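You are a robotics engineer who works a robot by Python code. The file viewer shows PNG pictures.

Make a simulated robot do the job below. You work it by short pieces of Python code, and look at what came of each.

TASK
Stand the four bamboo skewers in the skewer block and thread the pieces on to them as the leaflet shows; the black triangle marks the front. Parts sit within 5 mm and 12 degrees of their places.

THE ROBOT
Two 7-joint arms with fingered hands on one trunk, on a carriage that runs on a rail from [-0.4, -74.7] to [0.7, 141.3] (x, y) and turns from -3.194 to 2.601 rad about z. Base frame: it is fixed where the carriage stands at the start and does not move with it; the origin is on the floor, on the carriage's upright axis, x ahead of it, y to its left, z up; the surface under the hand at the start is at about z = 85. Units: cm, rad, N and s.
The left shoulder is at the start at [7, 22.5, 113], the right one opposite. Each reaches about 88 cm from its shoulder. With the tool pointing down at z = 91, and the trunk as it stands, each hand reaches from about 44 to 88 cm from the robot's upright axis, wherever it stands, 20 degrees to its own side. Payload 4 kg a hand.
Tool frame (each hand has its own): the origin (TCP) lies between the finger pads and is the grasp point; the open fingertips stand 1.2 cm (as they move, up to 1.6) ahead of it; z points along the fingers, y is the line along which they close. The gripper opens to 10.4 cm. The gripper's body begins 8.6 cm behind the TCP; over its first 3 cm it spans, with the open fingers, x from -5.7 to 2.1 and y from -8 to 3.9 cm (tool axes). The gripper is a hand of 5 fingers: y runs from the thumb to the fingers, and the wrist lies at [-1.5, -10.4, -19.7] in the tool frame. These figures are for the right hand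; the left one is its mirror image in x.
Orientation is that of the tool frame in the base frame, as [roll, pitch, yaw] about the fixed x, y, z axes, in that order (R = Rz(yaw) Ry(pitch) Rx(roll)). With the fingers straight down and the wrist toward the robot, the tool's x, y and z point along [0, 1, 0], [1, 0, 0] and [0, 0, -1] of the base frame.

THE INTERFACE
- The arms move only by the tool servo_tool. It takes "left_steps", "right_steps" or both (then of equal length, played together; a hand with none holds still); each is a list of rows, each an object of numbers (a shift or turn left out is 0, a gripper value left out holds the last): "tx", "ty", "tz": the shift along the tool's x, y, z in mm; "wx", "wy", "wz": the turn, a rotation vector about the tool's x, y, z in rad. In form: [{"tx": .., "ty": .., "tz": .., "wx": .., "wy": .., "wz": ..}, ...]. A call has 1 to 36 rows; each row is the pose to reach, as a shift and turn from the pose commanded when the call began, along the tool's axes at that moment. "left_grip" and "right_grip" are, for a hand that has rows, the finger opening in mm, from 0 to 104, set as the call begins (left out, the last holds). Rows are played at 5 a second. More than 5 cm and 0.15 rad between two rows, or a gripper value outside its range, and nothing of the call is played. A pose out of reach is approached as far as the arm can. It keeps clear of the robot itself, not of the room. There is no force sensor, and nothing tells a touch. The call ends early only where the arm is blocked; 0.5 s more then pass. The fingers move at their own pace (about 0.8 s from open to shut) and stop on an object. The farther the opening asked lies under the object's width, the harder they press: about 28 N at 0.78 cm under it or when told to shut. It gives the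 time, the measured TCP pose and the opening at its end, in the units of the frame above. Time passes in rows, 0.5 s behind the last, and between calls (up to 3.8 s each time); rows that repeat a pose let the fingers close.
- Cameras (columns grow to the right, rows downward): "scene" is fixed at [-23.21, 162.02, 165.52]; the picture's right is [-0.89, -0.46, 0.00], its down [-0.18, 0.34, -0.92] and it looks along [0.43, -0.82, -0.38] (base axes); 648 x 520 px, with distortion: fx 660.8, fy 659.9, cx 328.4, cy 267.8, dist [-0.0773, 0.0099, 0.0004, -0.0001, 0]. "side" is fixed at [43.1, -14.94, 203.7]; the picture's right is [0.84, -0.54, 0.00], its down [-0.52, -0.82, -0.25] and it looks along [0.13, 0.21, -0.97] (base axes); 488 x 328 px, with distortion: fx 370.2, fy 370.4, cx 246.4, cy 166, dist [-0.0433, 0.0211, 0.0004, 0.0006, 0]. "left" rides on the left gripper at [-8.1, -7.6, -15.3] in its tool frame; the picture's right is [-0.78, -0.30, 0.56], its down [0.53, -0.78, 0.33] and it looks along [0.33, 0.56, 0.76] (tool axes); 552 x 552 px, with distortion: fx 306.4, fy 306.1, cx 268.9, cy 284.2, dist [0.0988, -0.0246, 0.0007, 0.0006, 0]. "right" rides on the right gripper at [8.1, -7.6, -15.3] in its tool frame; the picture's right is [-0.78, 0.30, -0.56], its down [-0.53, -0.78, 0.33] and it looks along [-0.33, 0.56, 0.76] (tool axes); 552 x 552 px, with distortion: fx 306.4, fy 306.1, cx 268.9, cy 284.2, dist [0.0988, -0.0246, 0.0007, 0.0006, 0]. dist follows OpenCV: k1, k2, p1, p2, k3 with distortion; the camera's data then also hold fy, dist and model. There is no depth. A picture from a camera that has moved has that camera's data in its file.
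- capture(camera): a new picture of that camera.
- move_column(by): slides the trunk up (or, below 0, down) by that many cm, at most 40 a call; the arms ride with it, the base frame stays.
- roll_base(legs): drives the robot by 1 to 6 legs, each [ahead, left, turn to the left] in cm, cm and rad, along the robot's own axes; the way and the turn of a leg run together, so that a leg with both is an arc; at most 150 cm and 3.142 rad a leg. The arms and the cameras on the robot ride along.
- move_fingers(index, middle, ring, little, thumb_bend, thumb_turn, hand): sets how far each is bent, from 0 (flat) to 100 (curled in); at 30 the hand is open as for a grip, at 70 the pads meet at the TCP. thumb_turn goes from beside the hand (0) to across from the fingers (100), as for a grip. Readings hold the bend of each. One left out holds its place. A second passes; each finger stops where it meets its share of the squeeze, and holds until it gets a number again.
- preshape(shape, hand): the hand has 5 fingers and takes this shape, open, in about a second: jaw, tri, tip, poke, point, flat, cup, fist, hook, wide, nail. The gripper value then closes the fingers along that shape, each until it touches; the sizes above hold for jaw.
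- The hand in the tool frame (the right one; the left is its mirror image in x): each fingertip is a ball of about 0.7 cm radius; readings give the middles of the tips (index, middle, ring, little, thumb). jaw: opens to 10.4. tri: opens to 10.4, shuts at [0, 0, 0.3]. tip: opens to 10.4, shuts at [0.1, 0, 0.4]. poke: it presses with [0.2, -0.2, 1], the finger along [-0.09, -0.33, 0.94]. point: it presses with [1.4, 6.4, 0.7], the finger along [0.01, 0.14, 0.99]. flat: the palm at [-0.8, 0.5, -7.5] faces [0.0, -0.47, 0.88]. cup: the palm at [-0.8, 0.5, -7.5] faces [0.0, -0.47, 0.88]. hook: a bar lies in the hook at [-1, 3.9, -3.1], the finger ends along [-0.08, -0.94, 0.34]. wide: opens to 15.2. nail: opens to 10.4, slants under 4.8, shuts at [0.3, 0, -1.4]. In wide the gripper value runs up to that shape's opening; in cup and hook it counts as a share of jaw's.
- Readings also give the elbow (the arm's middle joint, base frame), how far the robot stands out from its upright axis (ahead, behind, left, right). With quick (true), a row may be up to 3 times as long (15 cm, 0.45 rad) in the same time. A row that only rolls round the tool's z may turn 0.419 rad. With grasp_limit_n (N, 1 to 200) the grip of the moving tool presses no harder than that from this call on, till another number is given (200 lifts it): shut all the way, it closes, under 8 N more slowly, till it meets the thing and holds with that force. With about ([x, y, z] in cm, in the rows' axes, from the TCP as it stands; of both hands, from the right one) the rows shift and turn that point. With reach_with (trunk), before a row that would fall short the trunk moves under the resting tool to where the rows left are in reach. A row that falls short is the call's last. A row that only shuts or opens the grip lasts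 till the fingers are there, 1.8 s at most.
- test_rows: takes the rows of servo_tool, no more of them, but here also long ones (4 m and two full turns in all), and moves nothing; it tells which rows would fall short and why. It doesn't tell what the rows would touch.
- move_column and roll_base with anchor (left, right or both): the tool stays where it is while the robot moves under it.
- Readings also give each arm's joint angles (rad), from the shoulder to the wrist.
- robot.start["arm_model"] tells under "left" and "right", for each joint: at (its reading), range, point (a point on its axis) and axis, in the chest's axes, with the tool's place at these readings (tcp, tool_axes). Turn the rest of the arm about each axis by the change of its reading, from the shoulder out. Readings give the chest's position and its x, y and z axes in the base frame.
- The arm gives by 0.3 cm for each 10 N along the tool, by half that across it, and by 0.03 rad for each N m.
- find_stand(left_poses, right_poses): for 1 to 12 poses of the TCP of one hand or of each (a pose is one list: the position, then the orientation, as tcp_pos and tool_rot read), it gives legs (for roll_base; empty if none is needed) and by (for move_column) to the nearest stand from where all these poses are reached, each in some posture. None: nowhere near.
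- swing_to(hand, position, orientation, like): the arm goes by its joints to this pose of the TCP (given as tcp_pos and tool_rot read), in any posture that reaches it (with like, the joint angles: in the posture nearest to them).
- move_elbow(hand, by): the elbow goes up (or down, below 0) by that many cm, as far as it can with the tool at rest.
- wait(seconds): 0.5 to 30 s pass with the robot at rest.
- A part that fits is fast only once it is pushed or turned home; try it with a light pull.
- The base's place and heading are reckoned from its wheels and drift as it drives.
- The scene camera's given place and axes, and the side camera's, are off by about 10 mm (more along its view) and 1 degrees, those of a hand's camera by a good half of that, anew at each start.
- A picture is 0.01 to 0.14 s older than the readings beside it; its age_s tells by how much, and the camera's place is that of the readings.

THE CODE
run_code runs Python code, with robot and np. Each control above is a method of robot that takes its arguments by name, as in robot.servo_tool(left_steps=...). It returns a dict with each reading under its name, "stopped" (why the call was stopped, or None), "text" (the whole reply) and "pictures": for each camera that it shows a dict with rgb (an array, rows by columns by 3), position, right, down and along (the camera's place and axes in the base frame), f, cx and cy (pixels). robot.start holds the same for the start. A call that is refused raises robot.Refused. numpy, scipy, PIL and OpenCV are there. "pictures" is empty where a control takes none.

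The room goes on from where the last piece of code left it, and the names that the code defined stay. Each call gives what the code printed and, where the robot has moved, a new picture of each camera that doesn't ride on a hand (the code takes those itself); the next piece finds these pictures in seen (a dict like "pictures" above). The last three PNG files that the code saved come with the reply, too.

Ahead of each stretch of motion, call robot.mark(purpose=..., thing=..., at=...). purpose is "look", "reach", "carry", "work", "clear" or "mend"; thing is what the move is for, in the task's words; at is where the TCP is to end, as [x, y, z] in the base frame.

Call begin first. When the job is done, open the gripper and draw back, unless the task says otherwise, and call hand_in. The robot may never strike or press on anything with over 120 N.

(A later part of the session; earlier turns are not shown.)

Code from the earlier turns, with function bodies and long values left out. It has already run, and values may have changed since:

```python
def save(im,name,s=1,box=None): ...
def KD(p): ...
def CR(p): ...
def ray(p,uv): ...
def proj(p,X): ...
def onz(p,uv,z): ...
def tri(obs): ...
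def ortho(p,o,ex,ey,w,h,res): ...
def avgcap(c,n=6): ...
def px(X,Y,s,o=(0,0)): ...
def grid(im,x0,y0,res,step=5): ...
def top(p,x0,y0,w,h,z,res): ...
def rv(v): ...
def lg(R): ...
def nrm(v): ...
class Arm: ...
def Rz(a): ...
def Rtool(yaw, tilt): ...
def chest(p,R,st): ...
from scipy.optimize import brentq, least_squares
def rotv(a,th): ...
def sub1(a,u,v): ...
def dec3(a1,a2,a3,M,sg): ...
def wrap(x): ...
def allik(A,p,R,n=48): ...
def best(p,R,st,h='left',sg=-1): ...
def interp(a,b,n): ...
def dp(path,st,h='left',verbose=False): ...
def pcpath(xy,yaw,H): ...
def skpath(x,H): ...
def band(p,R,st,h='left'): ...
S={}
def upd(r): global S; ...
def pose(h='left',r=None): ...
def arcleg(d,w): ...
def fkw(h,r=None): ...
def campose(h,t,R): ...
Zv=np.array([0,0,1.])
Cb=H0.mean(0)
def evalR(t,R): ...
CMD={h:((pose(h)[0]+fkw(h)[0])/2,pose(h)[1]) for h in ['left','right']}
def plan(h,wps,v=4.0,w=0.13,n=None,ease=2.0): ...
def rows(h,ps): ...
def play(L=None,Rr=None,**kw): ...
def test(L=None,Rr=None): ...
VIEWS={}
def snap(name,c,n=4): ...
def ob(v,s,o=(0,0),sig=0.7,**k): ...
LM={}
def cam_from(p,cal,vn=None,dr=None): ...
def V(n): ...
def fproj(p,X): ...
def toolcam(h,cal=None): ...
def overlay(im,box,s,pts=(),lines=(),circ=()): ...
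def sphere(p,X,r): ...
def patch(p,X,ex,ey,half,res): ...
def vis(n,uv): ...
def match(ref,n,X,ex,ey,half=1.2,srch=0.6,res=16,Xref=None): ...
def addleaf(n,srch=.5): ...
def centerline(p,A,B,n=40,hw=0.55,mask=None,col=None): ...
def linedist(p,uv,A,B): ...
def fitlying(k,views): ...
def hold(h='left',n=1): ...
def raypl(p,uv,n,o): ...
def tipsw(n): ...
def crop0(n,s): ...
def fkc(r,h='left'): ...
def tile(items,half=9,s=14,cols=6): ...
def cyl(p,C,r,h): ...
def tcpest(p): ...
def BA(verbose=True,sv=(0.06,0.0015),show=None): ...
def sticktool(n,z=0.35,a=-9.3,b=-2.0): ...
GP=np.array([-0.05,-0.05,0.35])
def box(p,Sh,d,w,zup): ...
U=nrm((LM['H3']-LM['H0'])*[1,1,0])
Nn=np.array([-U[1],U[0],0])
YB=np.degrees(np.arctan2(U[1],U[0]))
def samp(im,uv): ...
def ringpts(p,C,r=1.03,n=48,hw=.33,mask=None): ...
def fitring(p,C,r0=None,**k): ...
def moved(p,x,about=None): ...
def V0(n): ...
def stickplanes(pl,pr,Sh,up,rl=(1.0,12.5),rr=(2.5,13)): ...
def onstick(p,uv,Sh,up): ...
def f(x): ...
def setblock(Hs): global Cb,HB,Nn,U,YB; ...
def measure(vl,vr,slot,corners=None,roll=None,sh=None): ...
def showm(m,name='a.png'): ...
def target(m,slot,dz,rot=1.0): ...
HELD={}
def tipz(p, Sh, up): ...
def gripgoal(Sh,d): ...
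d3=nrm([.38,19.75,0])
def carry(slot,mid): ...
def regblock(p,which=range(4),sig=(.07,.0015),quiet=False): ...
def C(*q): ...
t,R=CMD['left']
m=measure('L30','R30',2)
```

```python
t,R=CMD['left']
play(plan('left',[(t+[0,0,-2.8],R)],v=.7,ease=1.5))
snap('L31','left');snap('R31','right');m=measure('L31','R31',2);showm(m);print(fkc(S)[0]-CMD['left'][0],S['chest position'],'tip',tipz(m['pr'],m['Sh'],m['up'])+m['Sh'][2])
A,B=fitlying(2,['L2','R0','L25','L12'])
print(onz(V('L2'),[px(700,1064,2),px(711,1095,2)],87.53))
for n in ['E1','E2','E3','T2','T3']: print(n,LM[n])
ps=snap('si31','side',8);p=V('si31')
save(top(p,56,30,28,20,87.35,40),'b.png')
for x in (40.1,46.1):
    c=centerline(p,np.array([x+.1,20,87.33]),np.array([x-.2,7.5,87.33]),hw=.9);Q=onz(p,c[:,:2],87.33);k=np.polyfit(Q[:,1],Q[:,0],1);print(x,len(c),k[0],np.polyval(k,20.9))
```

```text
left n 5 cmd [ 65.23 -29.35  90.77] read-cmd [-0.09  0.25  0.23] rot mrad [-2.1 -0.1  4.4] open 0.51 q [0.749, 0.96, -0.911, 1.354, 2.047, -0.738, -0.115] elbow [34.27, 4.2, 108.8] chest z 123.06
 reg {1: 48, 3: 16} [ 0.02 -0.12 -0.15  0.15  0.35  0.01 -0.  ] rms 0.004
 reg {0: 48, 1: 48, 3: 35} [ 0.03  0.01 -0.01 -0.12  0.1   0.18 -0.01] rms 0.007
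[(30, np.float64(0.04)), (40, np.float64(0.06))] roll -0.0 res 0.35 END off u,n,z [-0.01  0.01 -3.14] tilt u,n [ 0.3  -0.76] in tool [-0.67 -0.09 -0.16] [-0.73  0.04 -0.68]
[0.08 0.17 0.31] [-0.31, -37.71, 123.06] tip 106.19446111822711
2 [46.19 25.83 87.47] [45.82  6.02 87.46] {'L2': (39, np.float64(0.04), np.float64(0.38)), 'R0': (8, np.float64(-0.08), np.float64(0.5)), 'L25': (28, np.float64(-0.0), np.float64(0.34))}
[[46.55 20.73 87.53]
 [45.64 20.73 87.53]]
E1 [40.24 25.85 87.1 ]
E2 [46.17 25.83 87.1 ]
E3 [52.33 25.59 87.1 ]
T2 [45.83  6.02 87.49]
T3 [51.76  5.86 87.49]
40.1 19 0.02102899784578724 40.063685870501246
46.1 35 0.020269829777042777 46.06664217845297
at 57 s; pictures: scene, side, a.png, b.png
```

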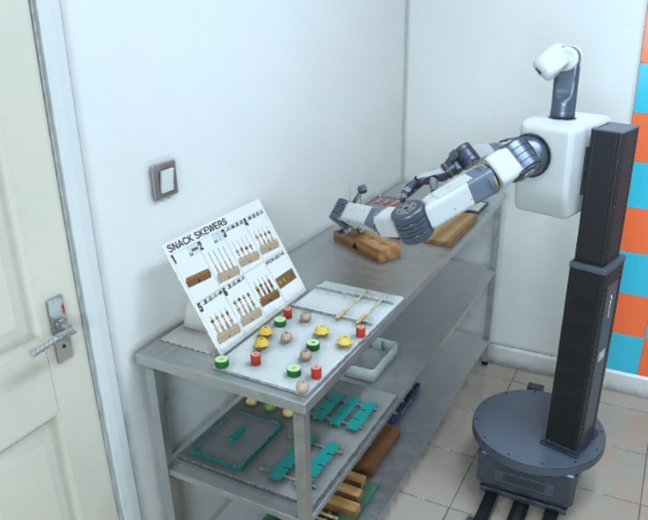

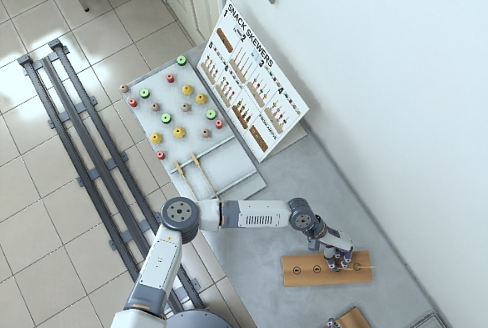

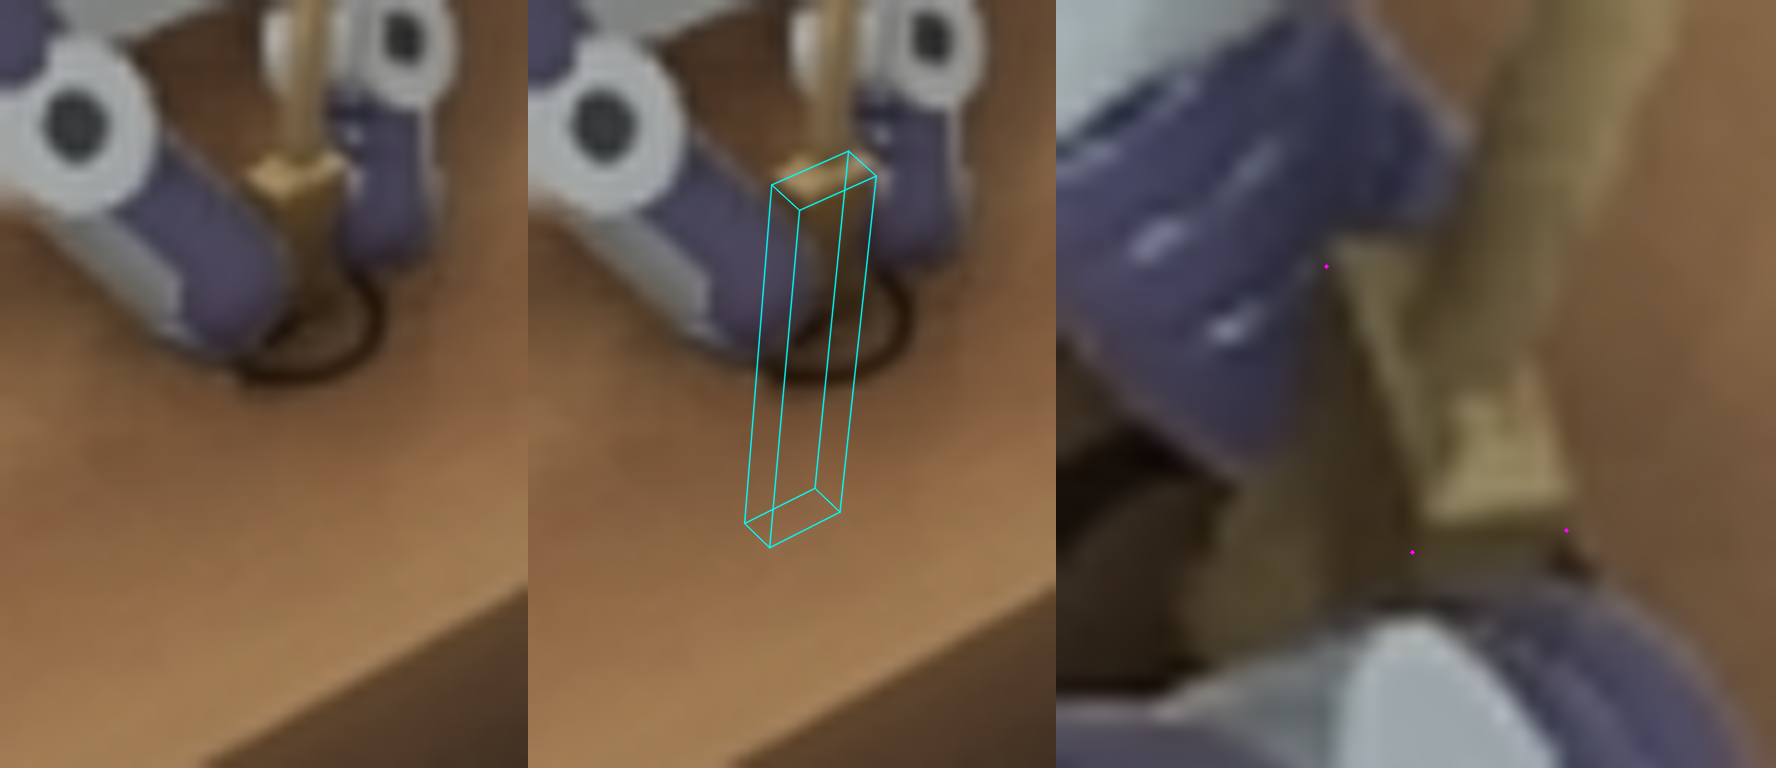

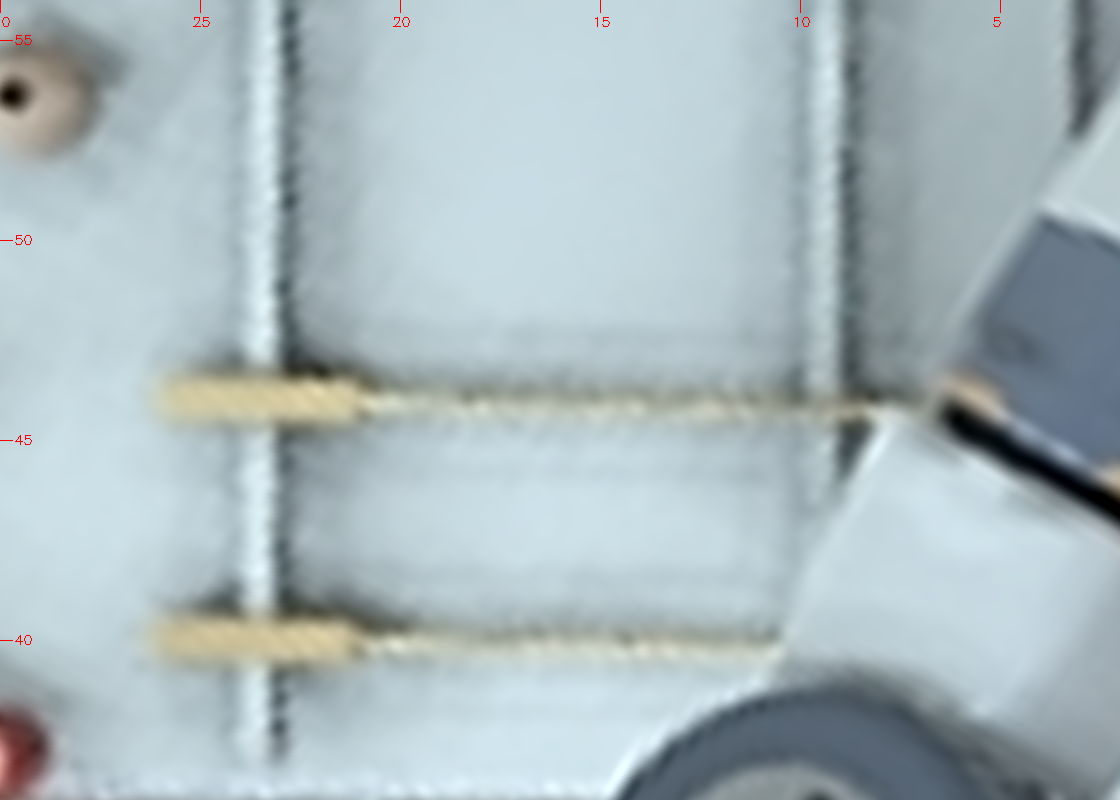

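```python
def gripgoal(Sh,d):
    yaw=-np.degrees(np.arctan2(d[0],d[1]));Rg=Rtool(yaw,-45)
    t=Sh+.68*d-Rg@GP+[0.12,-.03,0];t[2]=87.48;return t,Rg
def nextskewer(Sh,mid,n):
    t,R=CMD['left']
    robot.mark(purpose='clear',thing='bamboo skewer',at=(t+Nn*4+[0,0,1.5]).round(1).tolist())
    play(hold(),left_grip=22)
    g=gripgoal(np.array(Sh),d3)
    L=plan('left',[(t+Nn*4+[0,0,1.5],R),(mid,Rtool(-15,5)),(g[0]+[1,-4,6],Rtool(-2,-40)),(g[0]+[0,-.3,1.8],g[1]),g],v=4.2);r=test(L)
    if 'every row is in reach' not in r['text']: return
    robot.mark(purpose='reach',thing='bamboo skewer',at=g[0].round(1).tolist())
    play(L);print(S['left_fingertips'])
    snap('L'+n,'left');snap('R'+n,'right')
    save(np.hstack([overlay(VIEWS[k],(262,305,312,370),12) for k in ['L14','L25','L'+n]]),'a.png');save(VIEWS['R'+n],'b.png',3,(100,40,380,330))
nextskewer([46.08,20.91,87.3],[57,-5,97],'32')
```

```text
left n 1 cmd [ 65.23 -29.35  90.77] read-cmd [-0.06  0.11  0.19] rot mrad [-1.5  1.1  4.9] open 2.58 q [0.75, 0.958, -0.915, 1.354, 2.046, -0.74, -0.113] elbow [34.27, 4.2, 108.8] chest z 123.05
every row is in reach
left fingertips at the last pose, as now bent (base frame): [[48.1, 21.7, 87.2], [45.8, 18.7, 91.5], [45.4, 19.3, 93.2], [45.3, 19.6, 94.4], [43.9, 21.6, 87.2]]
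left n 20 cmd [46.26 21.35 87.48] read-cmd [-0.02  0.19  0.12] rot mrad [-1.5 -3.2 -5.8] open 2.31 q [0.656, 1.833, -1.588, 1.939, -0.033, -0.873, 1.302] elbow [17.03, 15.22, 128.25] chest z 122.67
[[0.03, 1.83, 0.33], [0.82, -0.4, -4.69], [2.47, -0.7, -5.55], [3.61, -0.91, -6.24], [-0.01, -1.92, 0.29]]
at 63 s; pictures: scene, side, a.png, b.png
```

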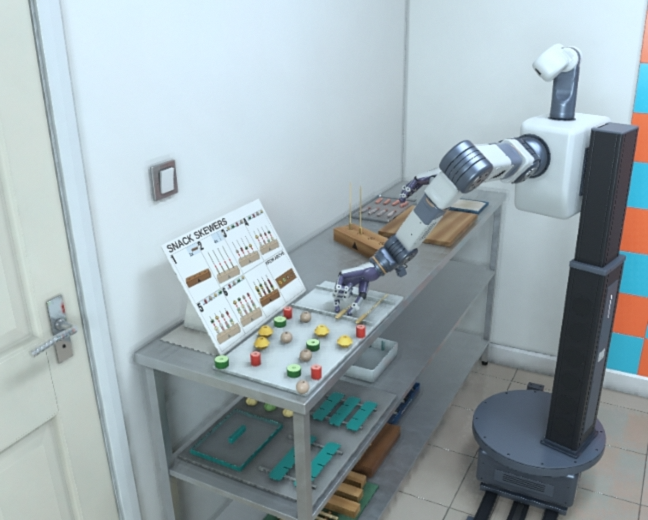

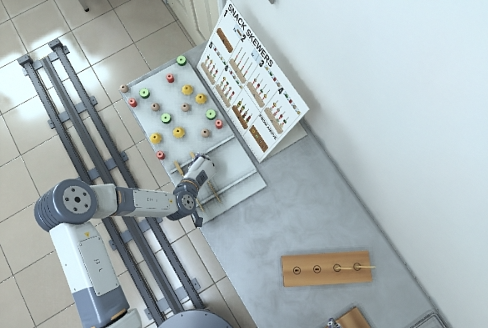

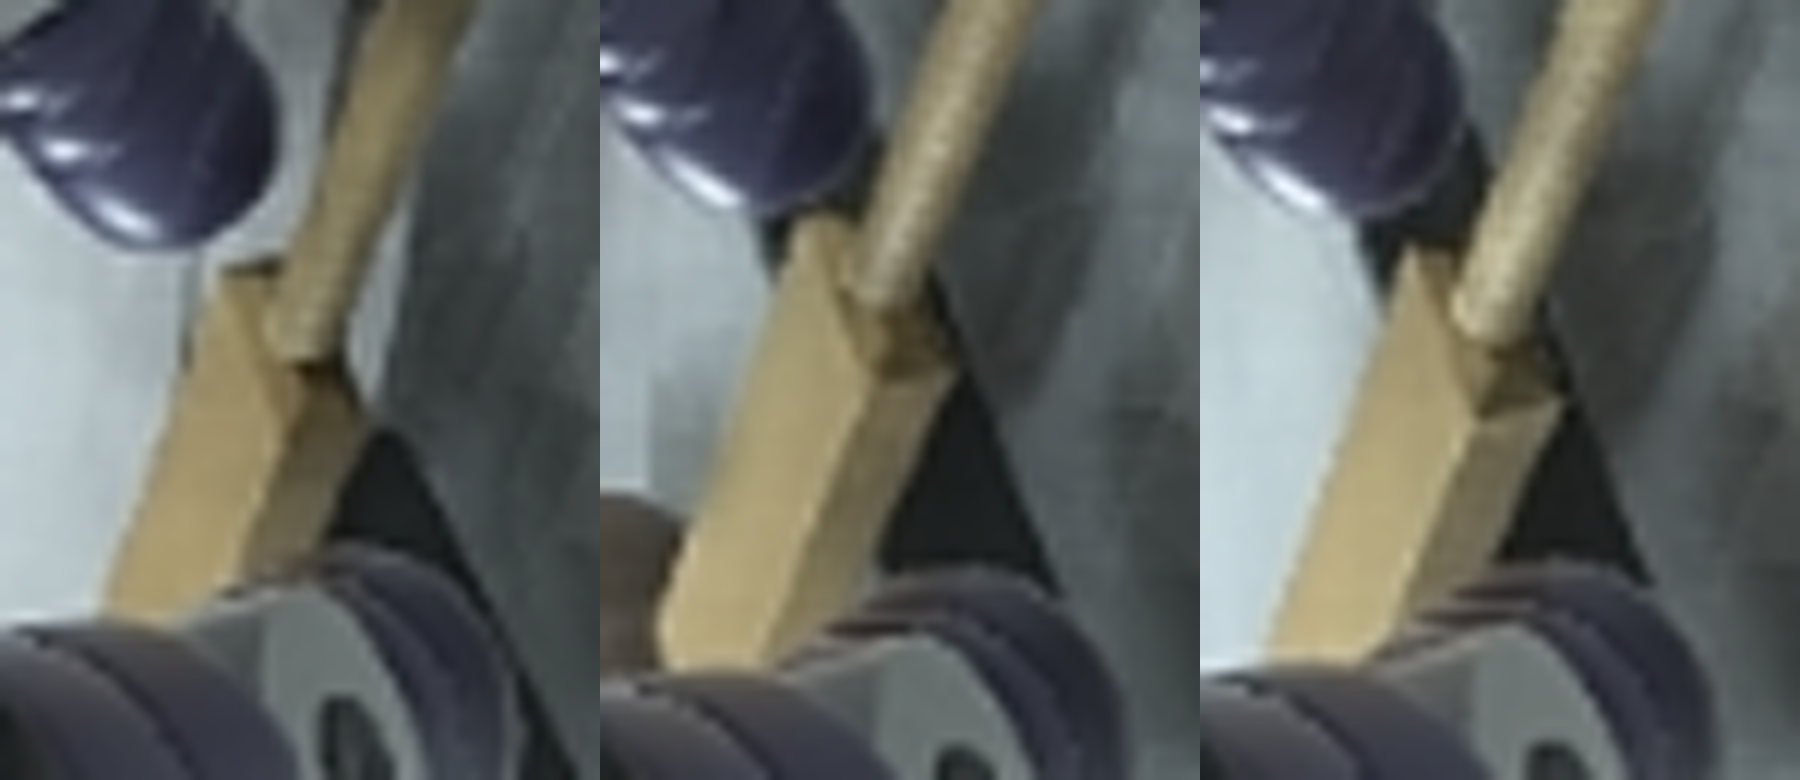

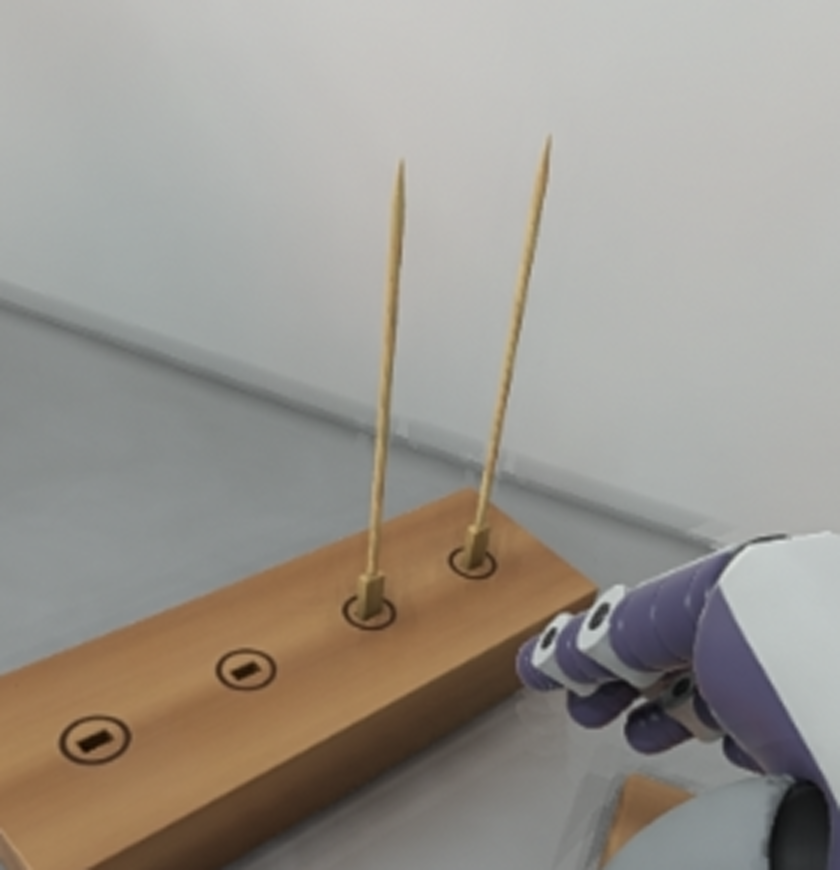

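```python
play(hold(),left_grip=0,grasp_limit_n=6);ft=np.array(S['left_fingertips']);print(ft[[0,4]])
snap('L33','left');save(np.hstack([overlay(VIEWS[n],(262,305,312,370),10) for n in ['L26','L33']]),'b.png')
def carry(slot,mid):
    Ri=Rtool(YB+3,45)@rv([0,0,0]);Ri=rv(Nn*np.radians(-1.5))@Ri;tg_=HB[slot]+[0,0,1.0+4.3]-Ri@GP+U*.2
    t,R=CMD['left']
    robot.mark(purpose='carry',thing='bamboo skewer',at=(tg_-[0,0,4.0]).round(1).tolist())
    L=plan('left',[(t+[0,0,1.2],R),(t+[1,-2,5.5],R),(mid,Rtool(-13,-3)),(tg_+Nn*4+[0,0,2.2],Rtool(YB+4,39)),(tg_+[0,0,.6],Ri),(tg_,Ri)],ease=3);r=test(L)
    if 'every row is in reach' in r['text']: play(L);print(S['left_fingertips'])
if 1.9<ft[0,1]-ft[4,1]<2.45:
    carry(1,[54,2,98])
    snap('L34','left');snap('R34','right');HELD.clear();m=measure('L34','R34',1,C((1326,266),(1412,552),(1566,530)));showm(m)
```

```text
left n 1 cmd [46.26 21.35 87.48] read-cmd [0.   0.18 0.17] rot mrad [-1.5 -3.2 -5.8] open 0.21 q [0.656, 1.833, -1.587, 1.939, -0.031, -0.873, 1.3] elbow [17.03, 15.22, 128.25] chest z 122.67
[[-0.19  0.85  0.48]
 [ 0.04 -1.1   0.3 ]]
every row is in reach
left fingertips at the last pose, as now bent (base frame): [[60.5, -27.0, 94.9], [61.4, -22.2, 98.2], [61.8, -20.5, 97.6], [62.3, -19.5, 97.4], [58.8, -25.9, 94.9]]
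left n 21 cmd [ 59.97 -26.38  95.17] read-cmd [-0.02  0.13 -0.  ] rot mrad [-2.2 -0.9  1.8] open 0.03 q [0.639, 1.176, -0.829, 1.651, 2.014, -0.689, 0.038] elbow [30.15, 9.08, 112.52] chest z 122.98
[[-0.19, 0.85, 0.48], [0.85, -0.26, -5.79], [2.53, -0.36, -6.48], [3.65, -0.48, -7.09], [-0.04, -1.12, 0.32]]
 reg {0: 48, 3: 22} [-0.06 -0.02 -0.18  0.29  0.69  0.8  -0.  ] rms 0.007
 reg {0: 48, 1: 38, 2: 33, 3: 34} [ 0.03  0.   -0.01 -0.23 -0.17 -0.2  -0.01] rms 0.007
[(37, np.float64(0.05)), (40, np.float64(0.08))] roll 0.6 res 0.61 END off u,n,z [-0.2  -0.01  0.81] tilt u,n [ 2.99 -1.5 ] in tool [-0.59 -0.01 -0.02] [-0.73  0.08 -0.68]
at 69 s; pictures: scene, side, b.png, a.png
```

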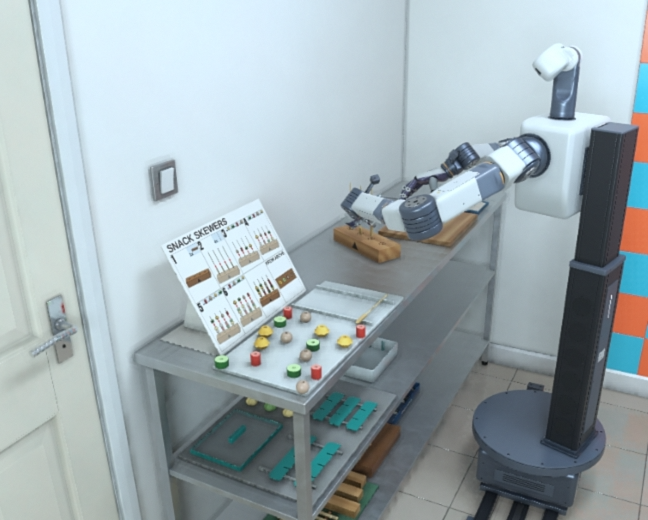

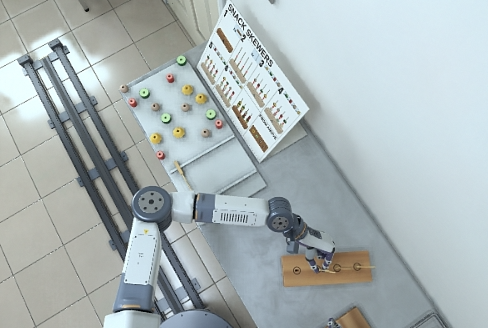

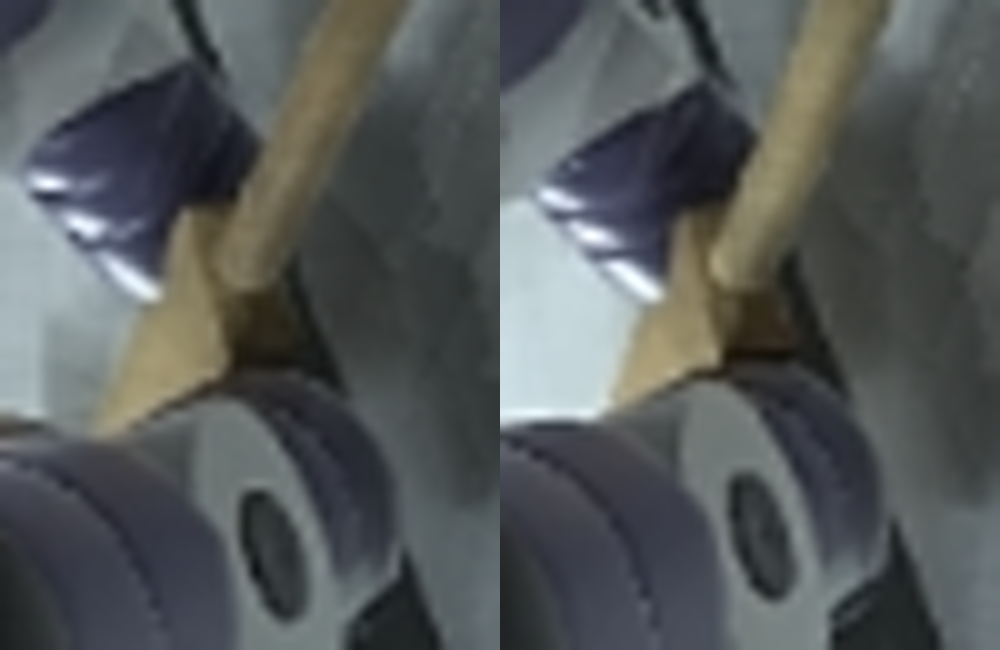

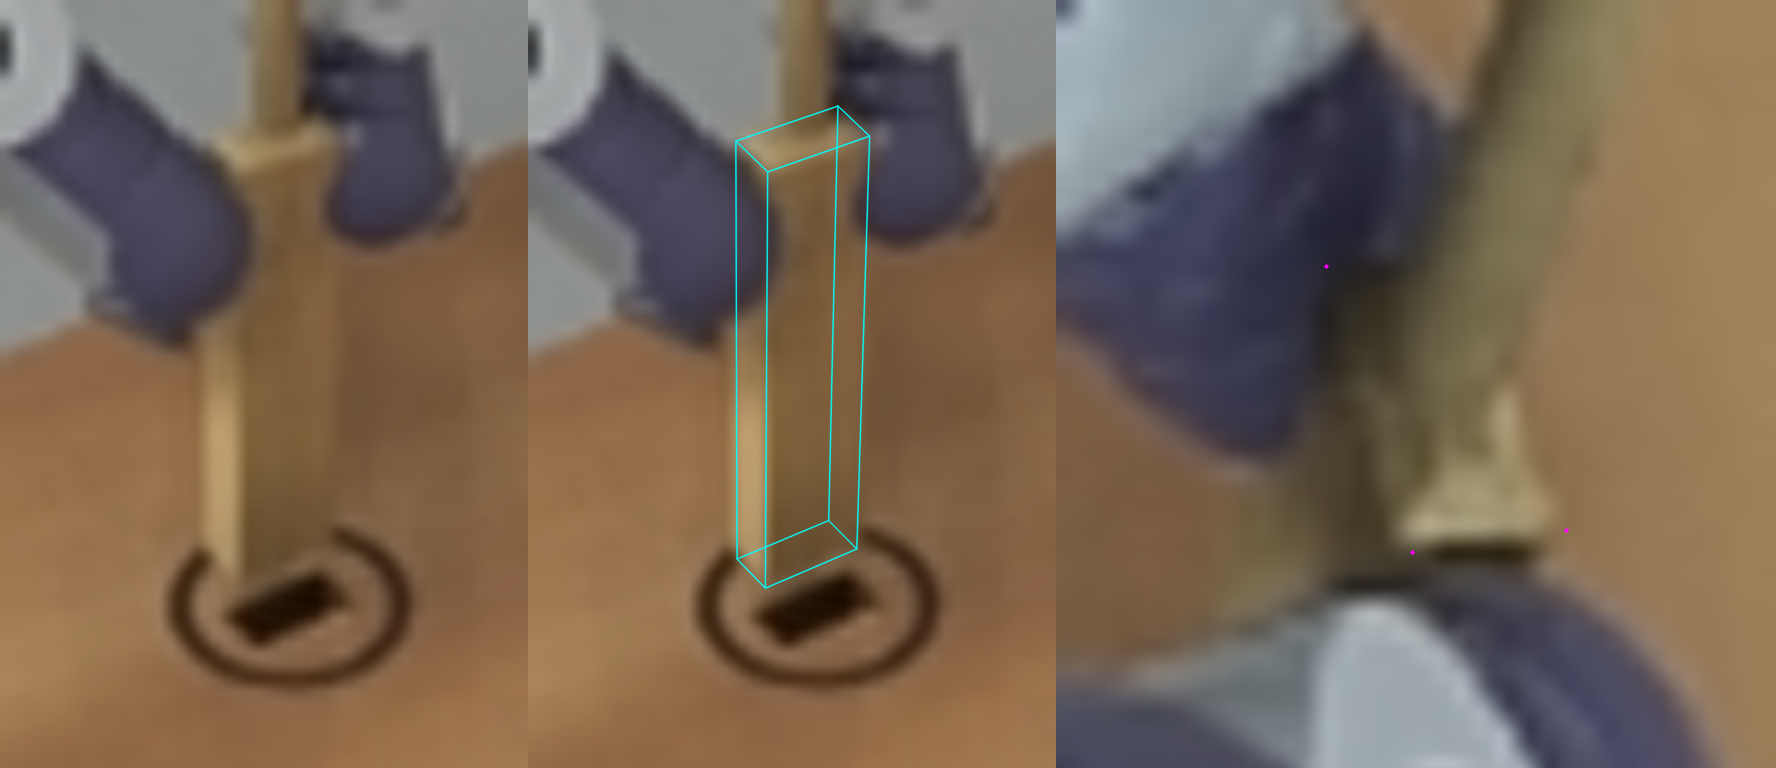

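```python
m=measure('L34','R34',1,C((1336,268),(1398,549),(1558,533)))
play(plan('left',[target(m,1,.25)],v=.4,w=.03,ease=1))
snap('L35','left');snap('R35','right');m=measure('L35','R35',1);showm(m)
```

```text
reg {0: 48, 3: 22} [-0.06 -0.02 -0.18  0.29  0.69  0.8  -0.  ] rms 0.007
 reg {0: 48, 1: 38, 2: 33, 3: 34} [ 0.03  0.   -0.01 -0.23 -0.17 -0.2  -0.01] rms 0.007
[(37, np.float64(0.05)), (40, np.float64(0.08))] roll -2.9 res 0.65 END off u,n,z [-0.2  -0.01  0.8 ] tilt u,n [ 2.99 -1.5 ] in tool [-0.58 -0.01 -0.02] [-0.73  0.08 -0.68]
left n 4 cmd [ 59.98 -26.24  94.62] read-cmd [-0.03  0.    0.1 ] rot mrad [-2.  -0.9 -3. ] open 0.03 q [0.56, 1.192, -0.792, 1.672, 2.072, -0.593, -0.023] elbow [29.04, 9.5, 111.68] chest z 122.98
 reg {0: 48, 3: 28} [-0.03  0.05 -0.17  0.45  0.63  1.45 -0.  ] rms 0.007
 reg {0: 48, 1: 39, 2: 34, 3: 35} [ 0.04  0.01 -0.01 -0.24 -0.21 -0.26 -0.01] rms 0.007
[(36, np.float64(0.04)), (40, np.float64(0.08))] roll -0.9 res 0.4 END off u,n,z [0.07 0.1  0.4 ] tilt u,n [-0.8   0.14] in tool [-0.62 -0.05 -0.06] [-0.72  0.07 -0.69]
at 70 s; pictures: scene, side, a.png
```

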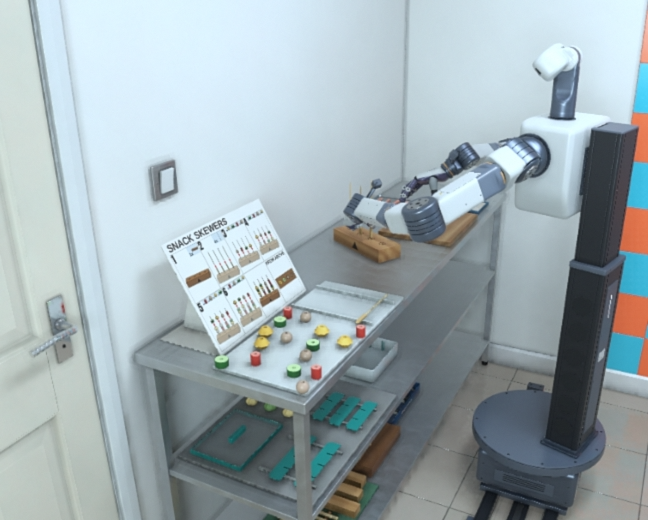

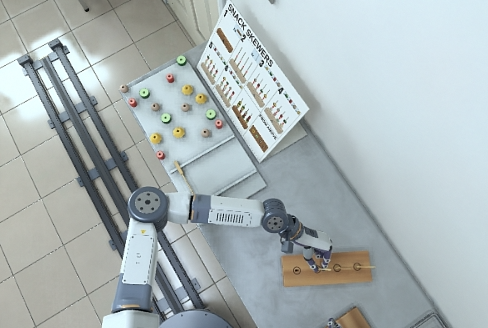

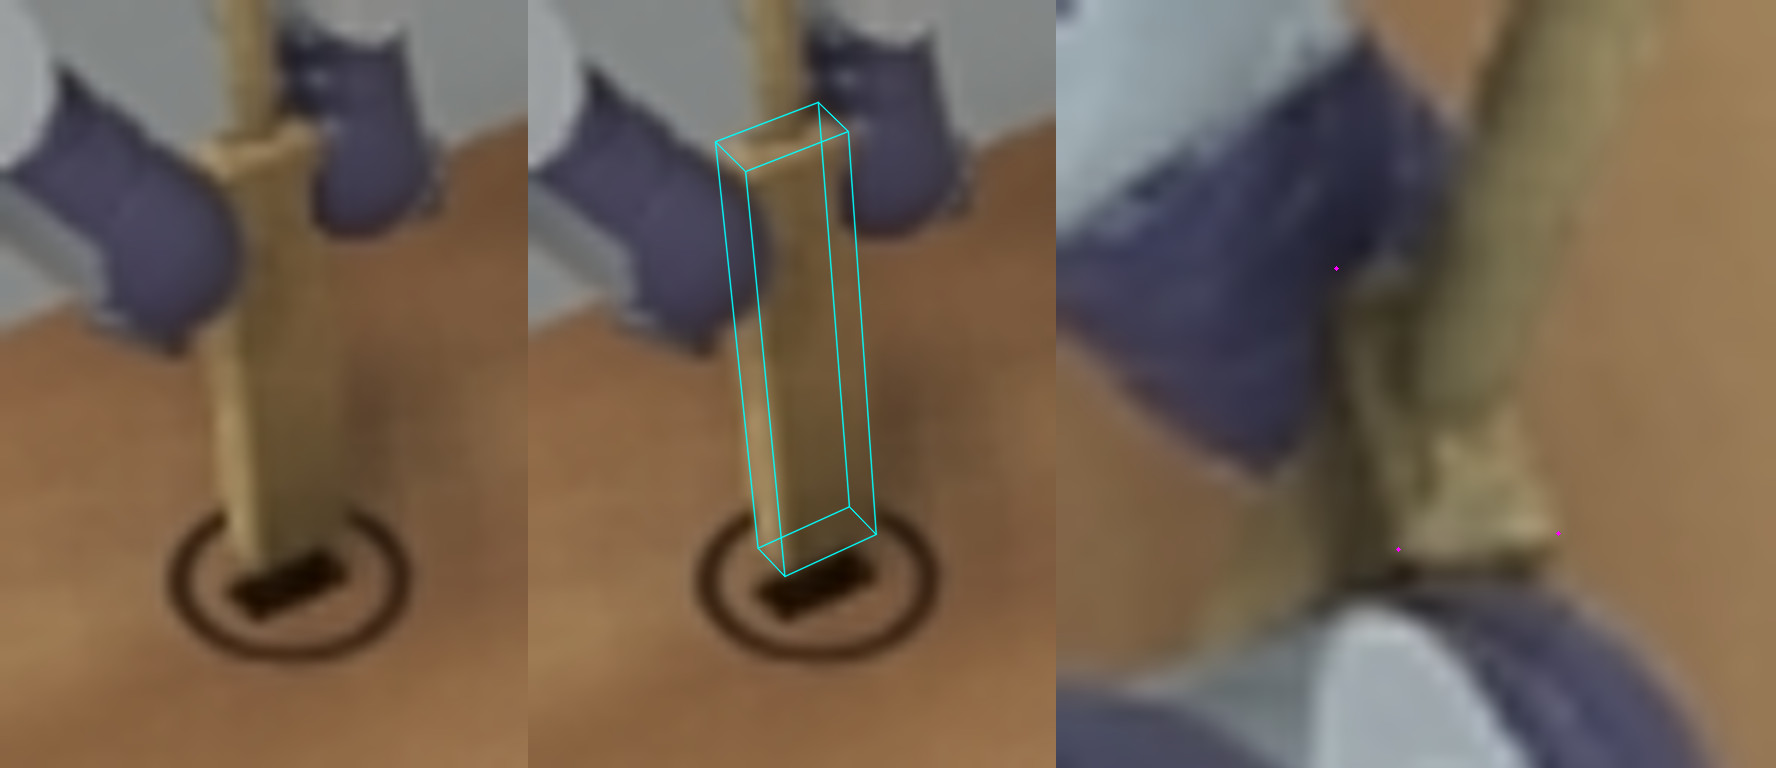

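```python
def off(m,slot): return np.array([U,Nn,Zv])@(m['En']-HB[slot])
def step(n,slot):
    snap('L'+n,'left');snap('R'+n,'right');m=measure('L'+n,'R'+n,slot);showm(m);return m
m=measure('L35','R35',1,C((1338,293),(1402,570),(1560,550)))
o=off(m,1);t,R=CMD['left']
play([(t-.75*(o[0]*U+o[1]*Nn)-Zv*(o[2]-.13),R)]);m=step('36',1);o=off(m,1)
if max(abs(o[0]),abs(o[1]))<.075:
    robot.mark(purpose='work',thing='bamboo skewer',at=(CMD['left'][0]-[0,0,3.3]).round(1).tolist())
    t,R=CMD['left'];t=t-.7*(o[0]*U+o[1]*Nn)
    play([(t-Zv*.03,R),(t-Zv*.3,R),(t-Zv*.6,R)]);m=step('37',1)
```

```text
reg {0: 48, 3: 28} [-0.03  0.05 -0.17  0.45  0.63  1.45 -0.  ] rms 0.007
 reg {0: 48, 1: 39, 2: 34, 3: 35} [ 0.04  0.01 -0.01 -0.24 -0.21 -0.26 -0.01] rms 0.007
[(35, np.float64(0.06)), (40, np.float64(0.09))] roll 0.8 res 0.67 END off u,n,z [0.07 0.09 0.3 ] tilt u,n [-0.79  0.17] in tool [-0.55 -0.06  0.01] [-0.72  0.07 -0.69]
left n 1 cmd [ 59.91 -26.28  94.45] read-cmd [-0.02  0.17  0.13] rot mrad [-2.  -0.9 -3. ] open 0.03 q [0.555, 1.19, -0.792, 1.672, 2.072, -0.588, -0.026] elbow [28.86, 9.64, 111.69] chest z 122.98
 reg {0: 48, 3: 30} [-0.   -0.05 -0.2   0.34  0.61  1.19 -0.  ] rms 0.006
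 reg {0: 48, 1: 37, 2: 33, 3: 35} [ 0.04  0.01 -0.01 -0.28 -0.25 -0.28 -0.01] rms 0.008
[(36, np.float64(0.04)), (40, np.float64(0.11))] roll 0.7 res 0.61 END off u,n,z [ 0.01 -0.02  0.13] tilt u,n [-1.08  0.21] in tool [-0.57 -0.08 -0.03] [-0.72  0.06 -0.69]
left n 3 cmd [ 59.91 -26.26  93.85] read-cmd [-0.24  0.07  0.02] rot mrad [-3.4 -5.6 -1.9] open 0.03 q [0.545, 1.182, -0.791, 1.665, 2.075, -0.585, -0.042] elbow [28.96, 9.57, 111.54] chest z 122.98
 reg {0: 48, 3: 39} [ 0.06 -0.03 -0.14  0.34  0.64  1.29 -0.01] rms 0.007
 reg {0: 48, 1: 35, 2: 34, 3: 34} [ 0.03  0.01 -0.01 -0.28 -0.29 -0.25 -0.01] rms 0.008
[(35, np.float64(0.11)), (40, np.float64(0.06))] roll -0.1 res 0.42 END off u,n,z [ 0.02 -0.05 -0.48] tilt u,n [-1.11 -0.54] in tool [-0.57 -0.08  0.01] [-0.73  0.06 -0.68]
at 72 s; pictures: scene, side, a.png
```

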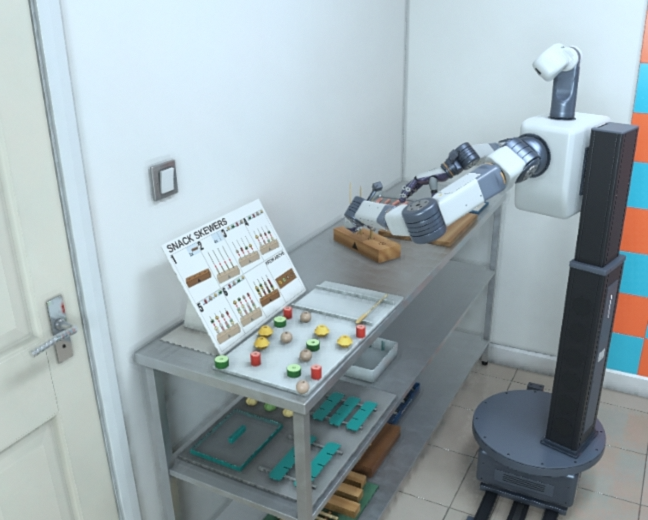

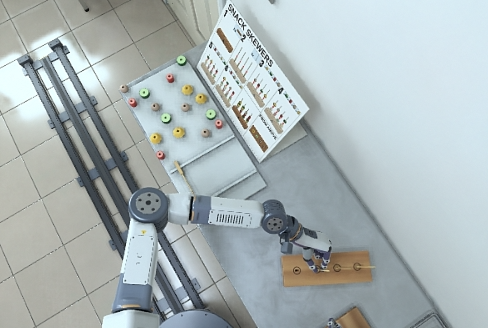

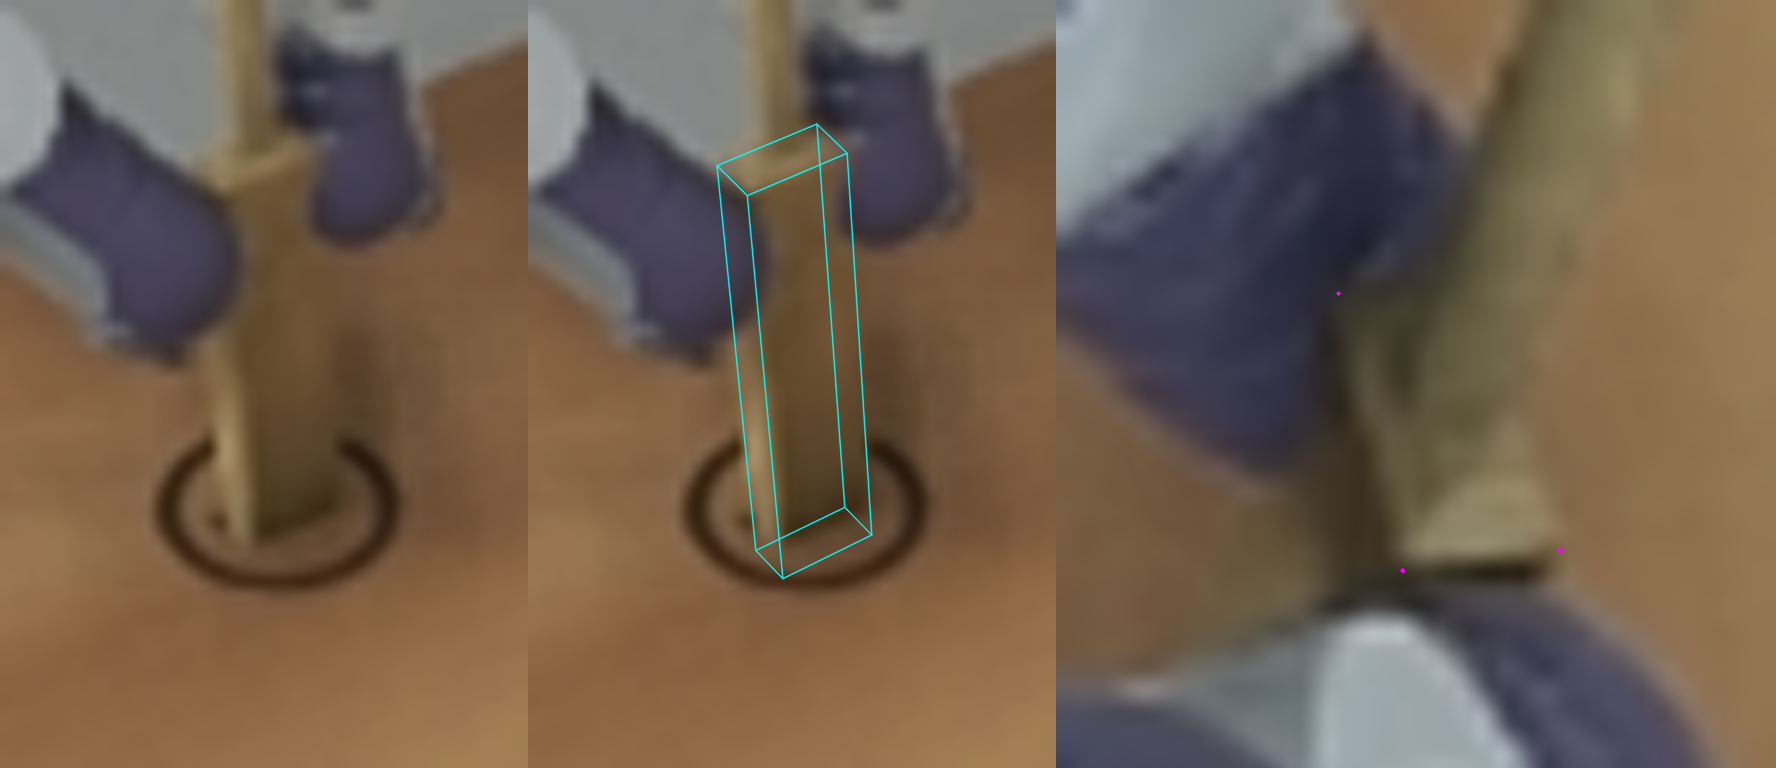

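```python
t,R=CMD['left']
play(plan('left',[(t+U*.04+Nn*.04+[0,0,-.6],R),(t+U*.07+Nn*.08+[0,0,-2.8],R)],v=.7,ease=1.5))
m=step('38',1);print(fkc(S)[0]-CMD['left'][0],S['chest position'],'tip',tipz(m['pr'],m['Sh'],m['up'])+m['Sh'][2])
```

```text
left n 6 cmd [ 60.01 -26.23  91.05] read-cmd [-0.13  0.07  0.22] rot mrad [-4.2 -2.9 -1.1] open 0.04 q [0.499, 1.138, -0.777, 1.611, 2.094, -0.581, -0.117] elbow [28.89, 9.19, 109.91] chest z 122.89
 reg {0: 48, 2: 22, 3: 37} [ 0.04 -0.01 -0.08  0.07 -0.19  1.06 -0.  ] rms 0.006
 reg {0: 48, 2: 32, 3: 35} [ 0.03  0.01 -0.02 -0.25  0.07 -0.04 -0.01] rms 0.007
[(29, np.float64(0.13)), (40, np.float64(0.07))] roll -0.6 res 0.37 END off u,n,z [ 0.01 -0.06 -3.1 ] tilt u,n [-0.06  1.41] in tool [-0.57 -0.08  0.02] [-0.71  0.08 -0.7 ]
[0.01 0.11 0.27] [-0.24, -37.8, 122.89] tip 106.18480774636315
at 73 s; pictures: scene, side, a.png
```

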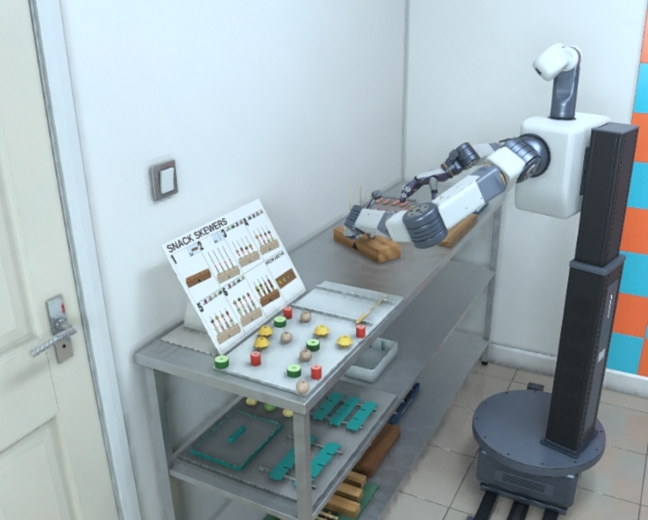

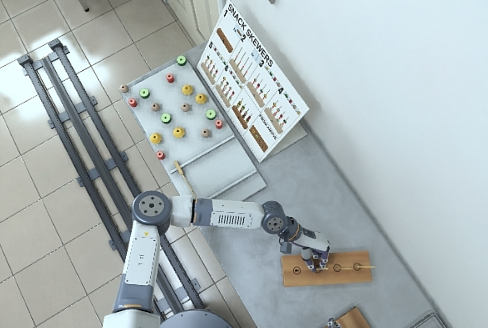

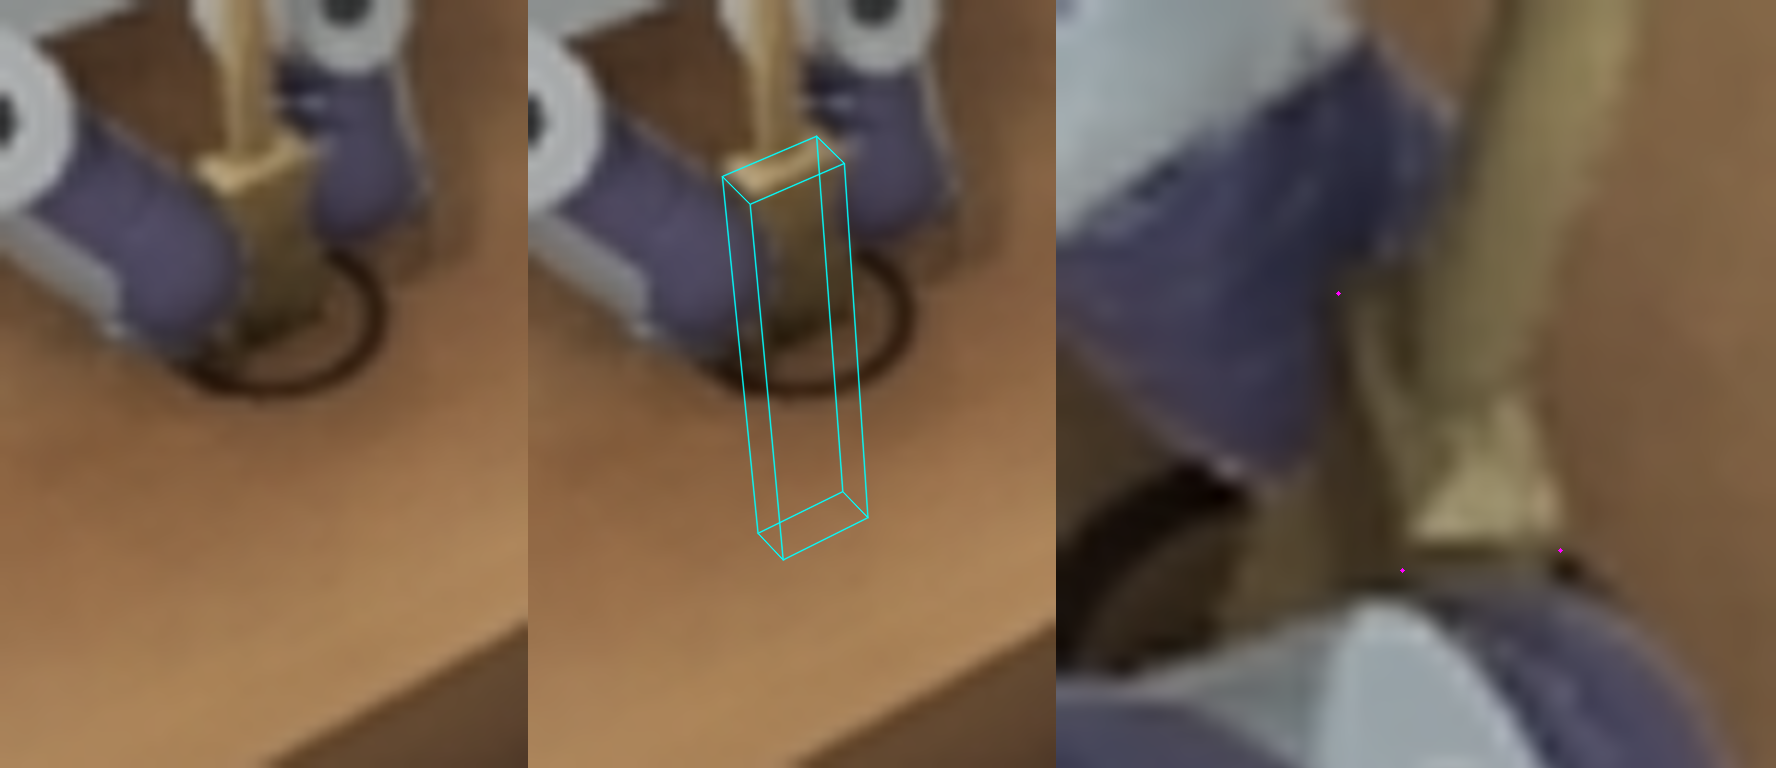

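```python
nextskewer([40.08,21.02,87.3],[53,1,97],'39')
```

```text
left n 1 cmd [ 60.01 -26.23  91.05] read-cmd [-0.11  0.15  0.17] rot mrad [-3.6 -4.   0.6] open 2.85 q [0.499, 1.136, -0.777, 1.609, 2.093, -0.581, -0.119] elbow [28.7, 9.07, 109.97] chest z 122.89
every row is in reach
left fingertips at the last pose, as now bent (base frame): [[42.1, 21.8, 87.2], [39.7, 18.8, 91.5], [39.5, 19.4, 93.2], [39.4, 19.8, 94.4], [37.8, 21.8, 87.2]]
left n 19 cmd [40.26 21.46 87.48] read-cmd [-0.14  0.21 -0.15] rot mrad [-1.3  3.3  1.7] open 2.0 q [-0.703, 0.421, 0.866, 2.046, 0.208, -0.923, -0.321] elbow [-1.41, 1.84, 98.86] chest z 122.9
[[0.05, 1.87, 0.4], [0.82, -0.36, -4.72], [2.54, -0.7, -5.5], [3.64, -0.88, -6.24], [-0.06, -1.87, 0.34]]
at 80 s; pictures: scene, side, a.png, b.png
```

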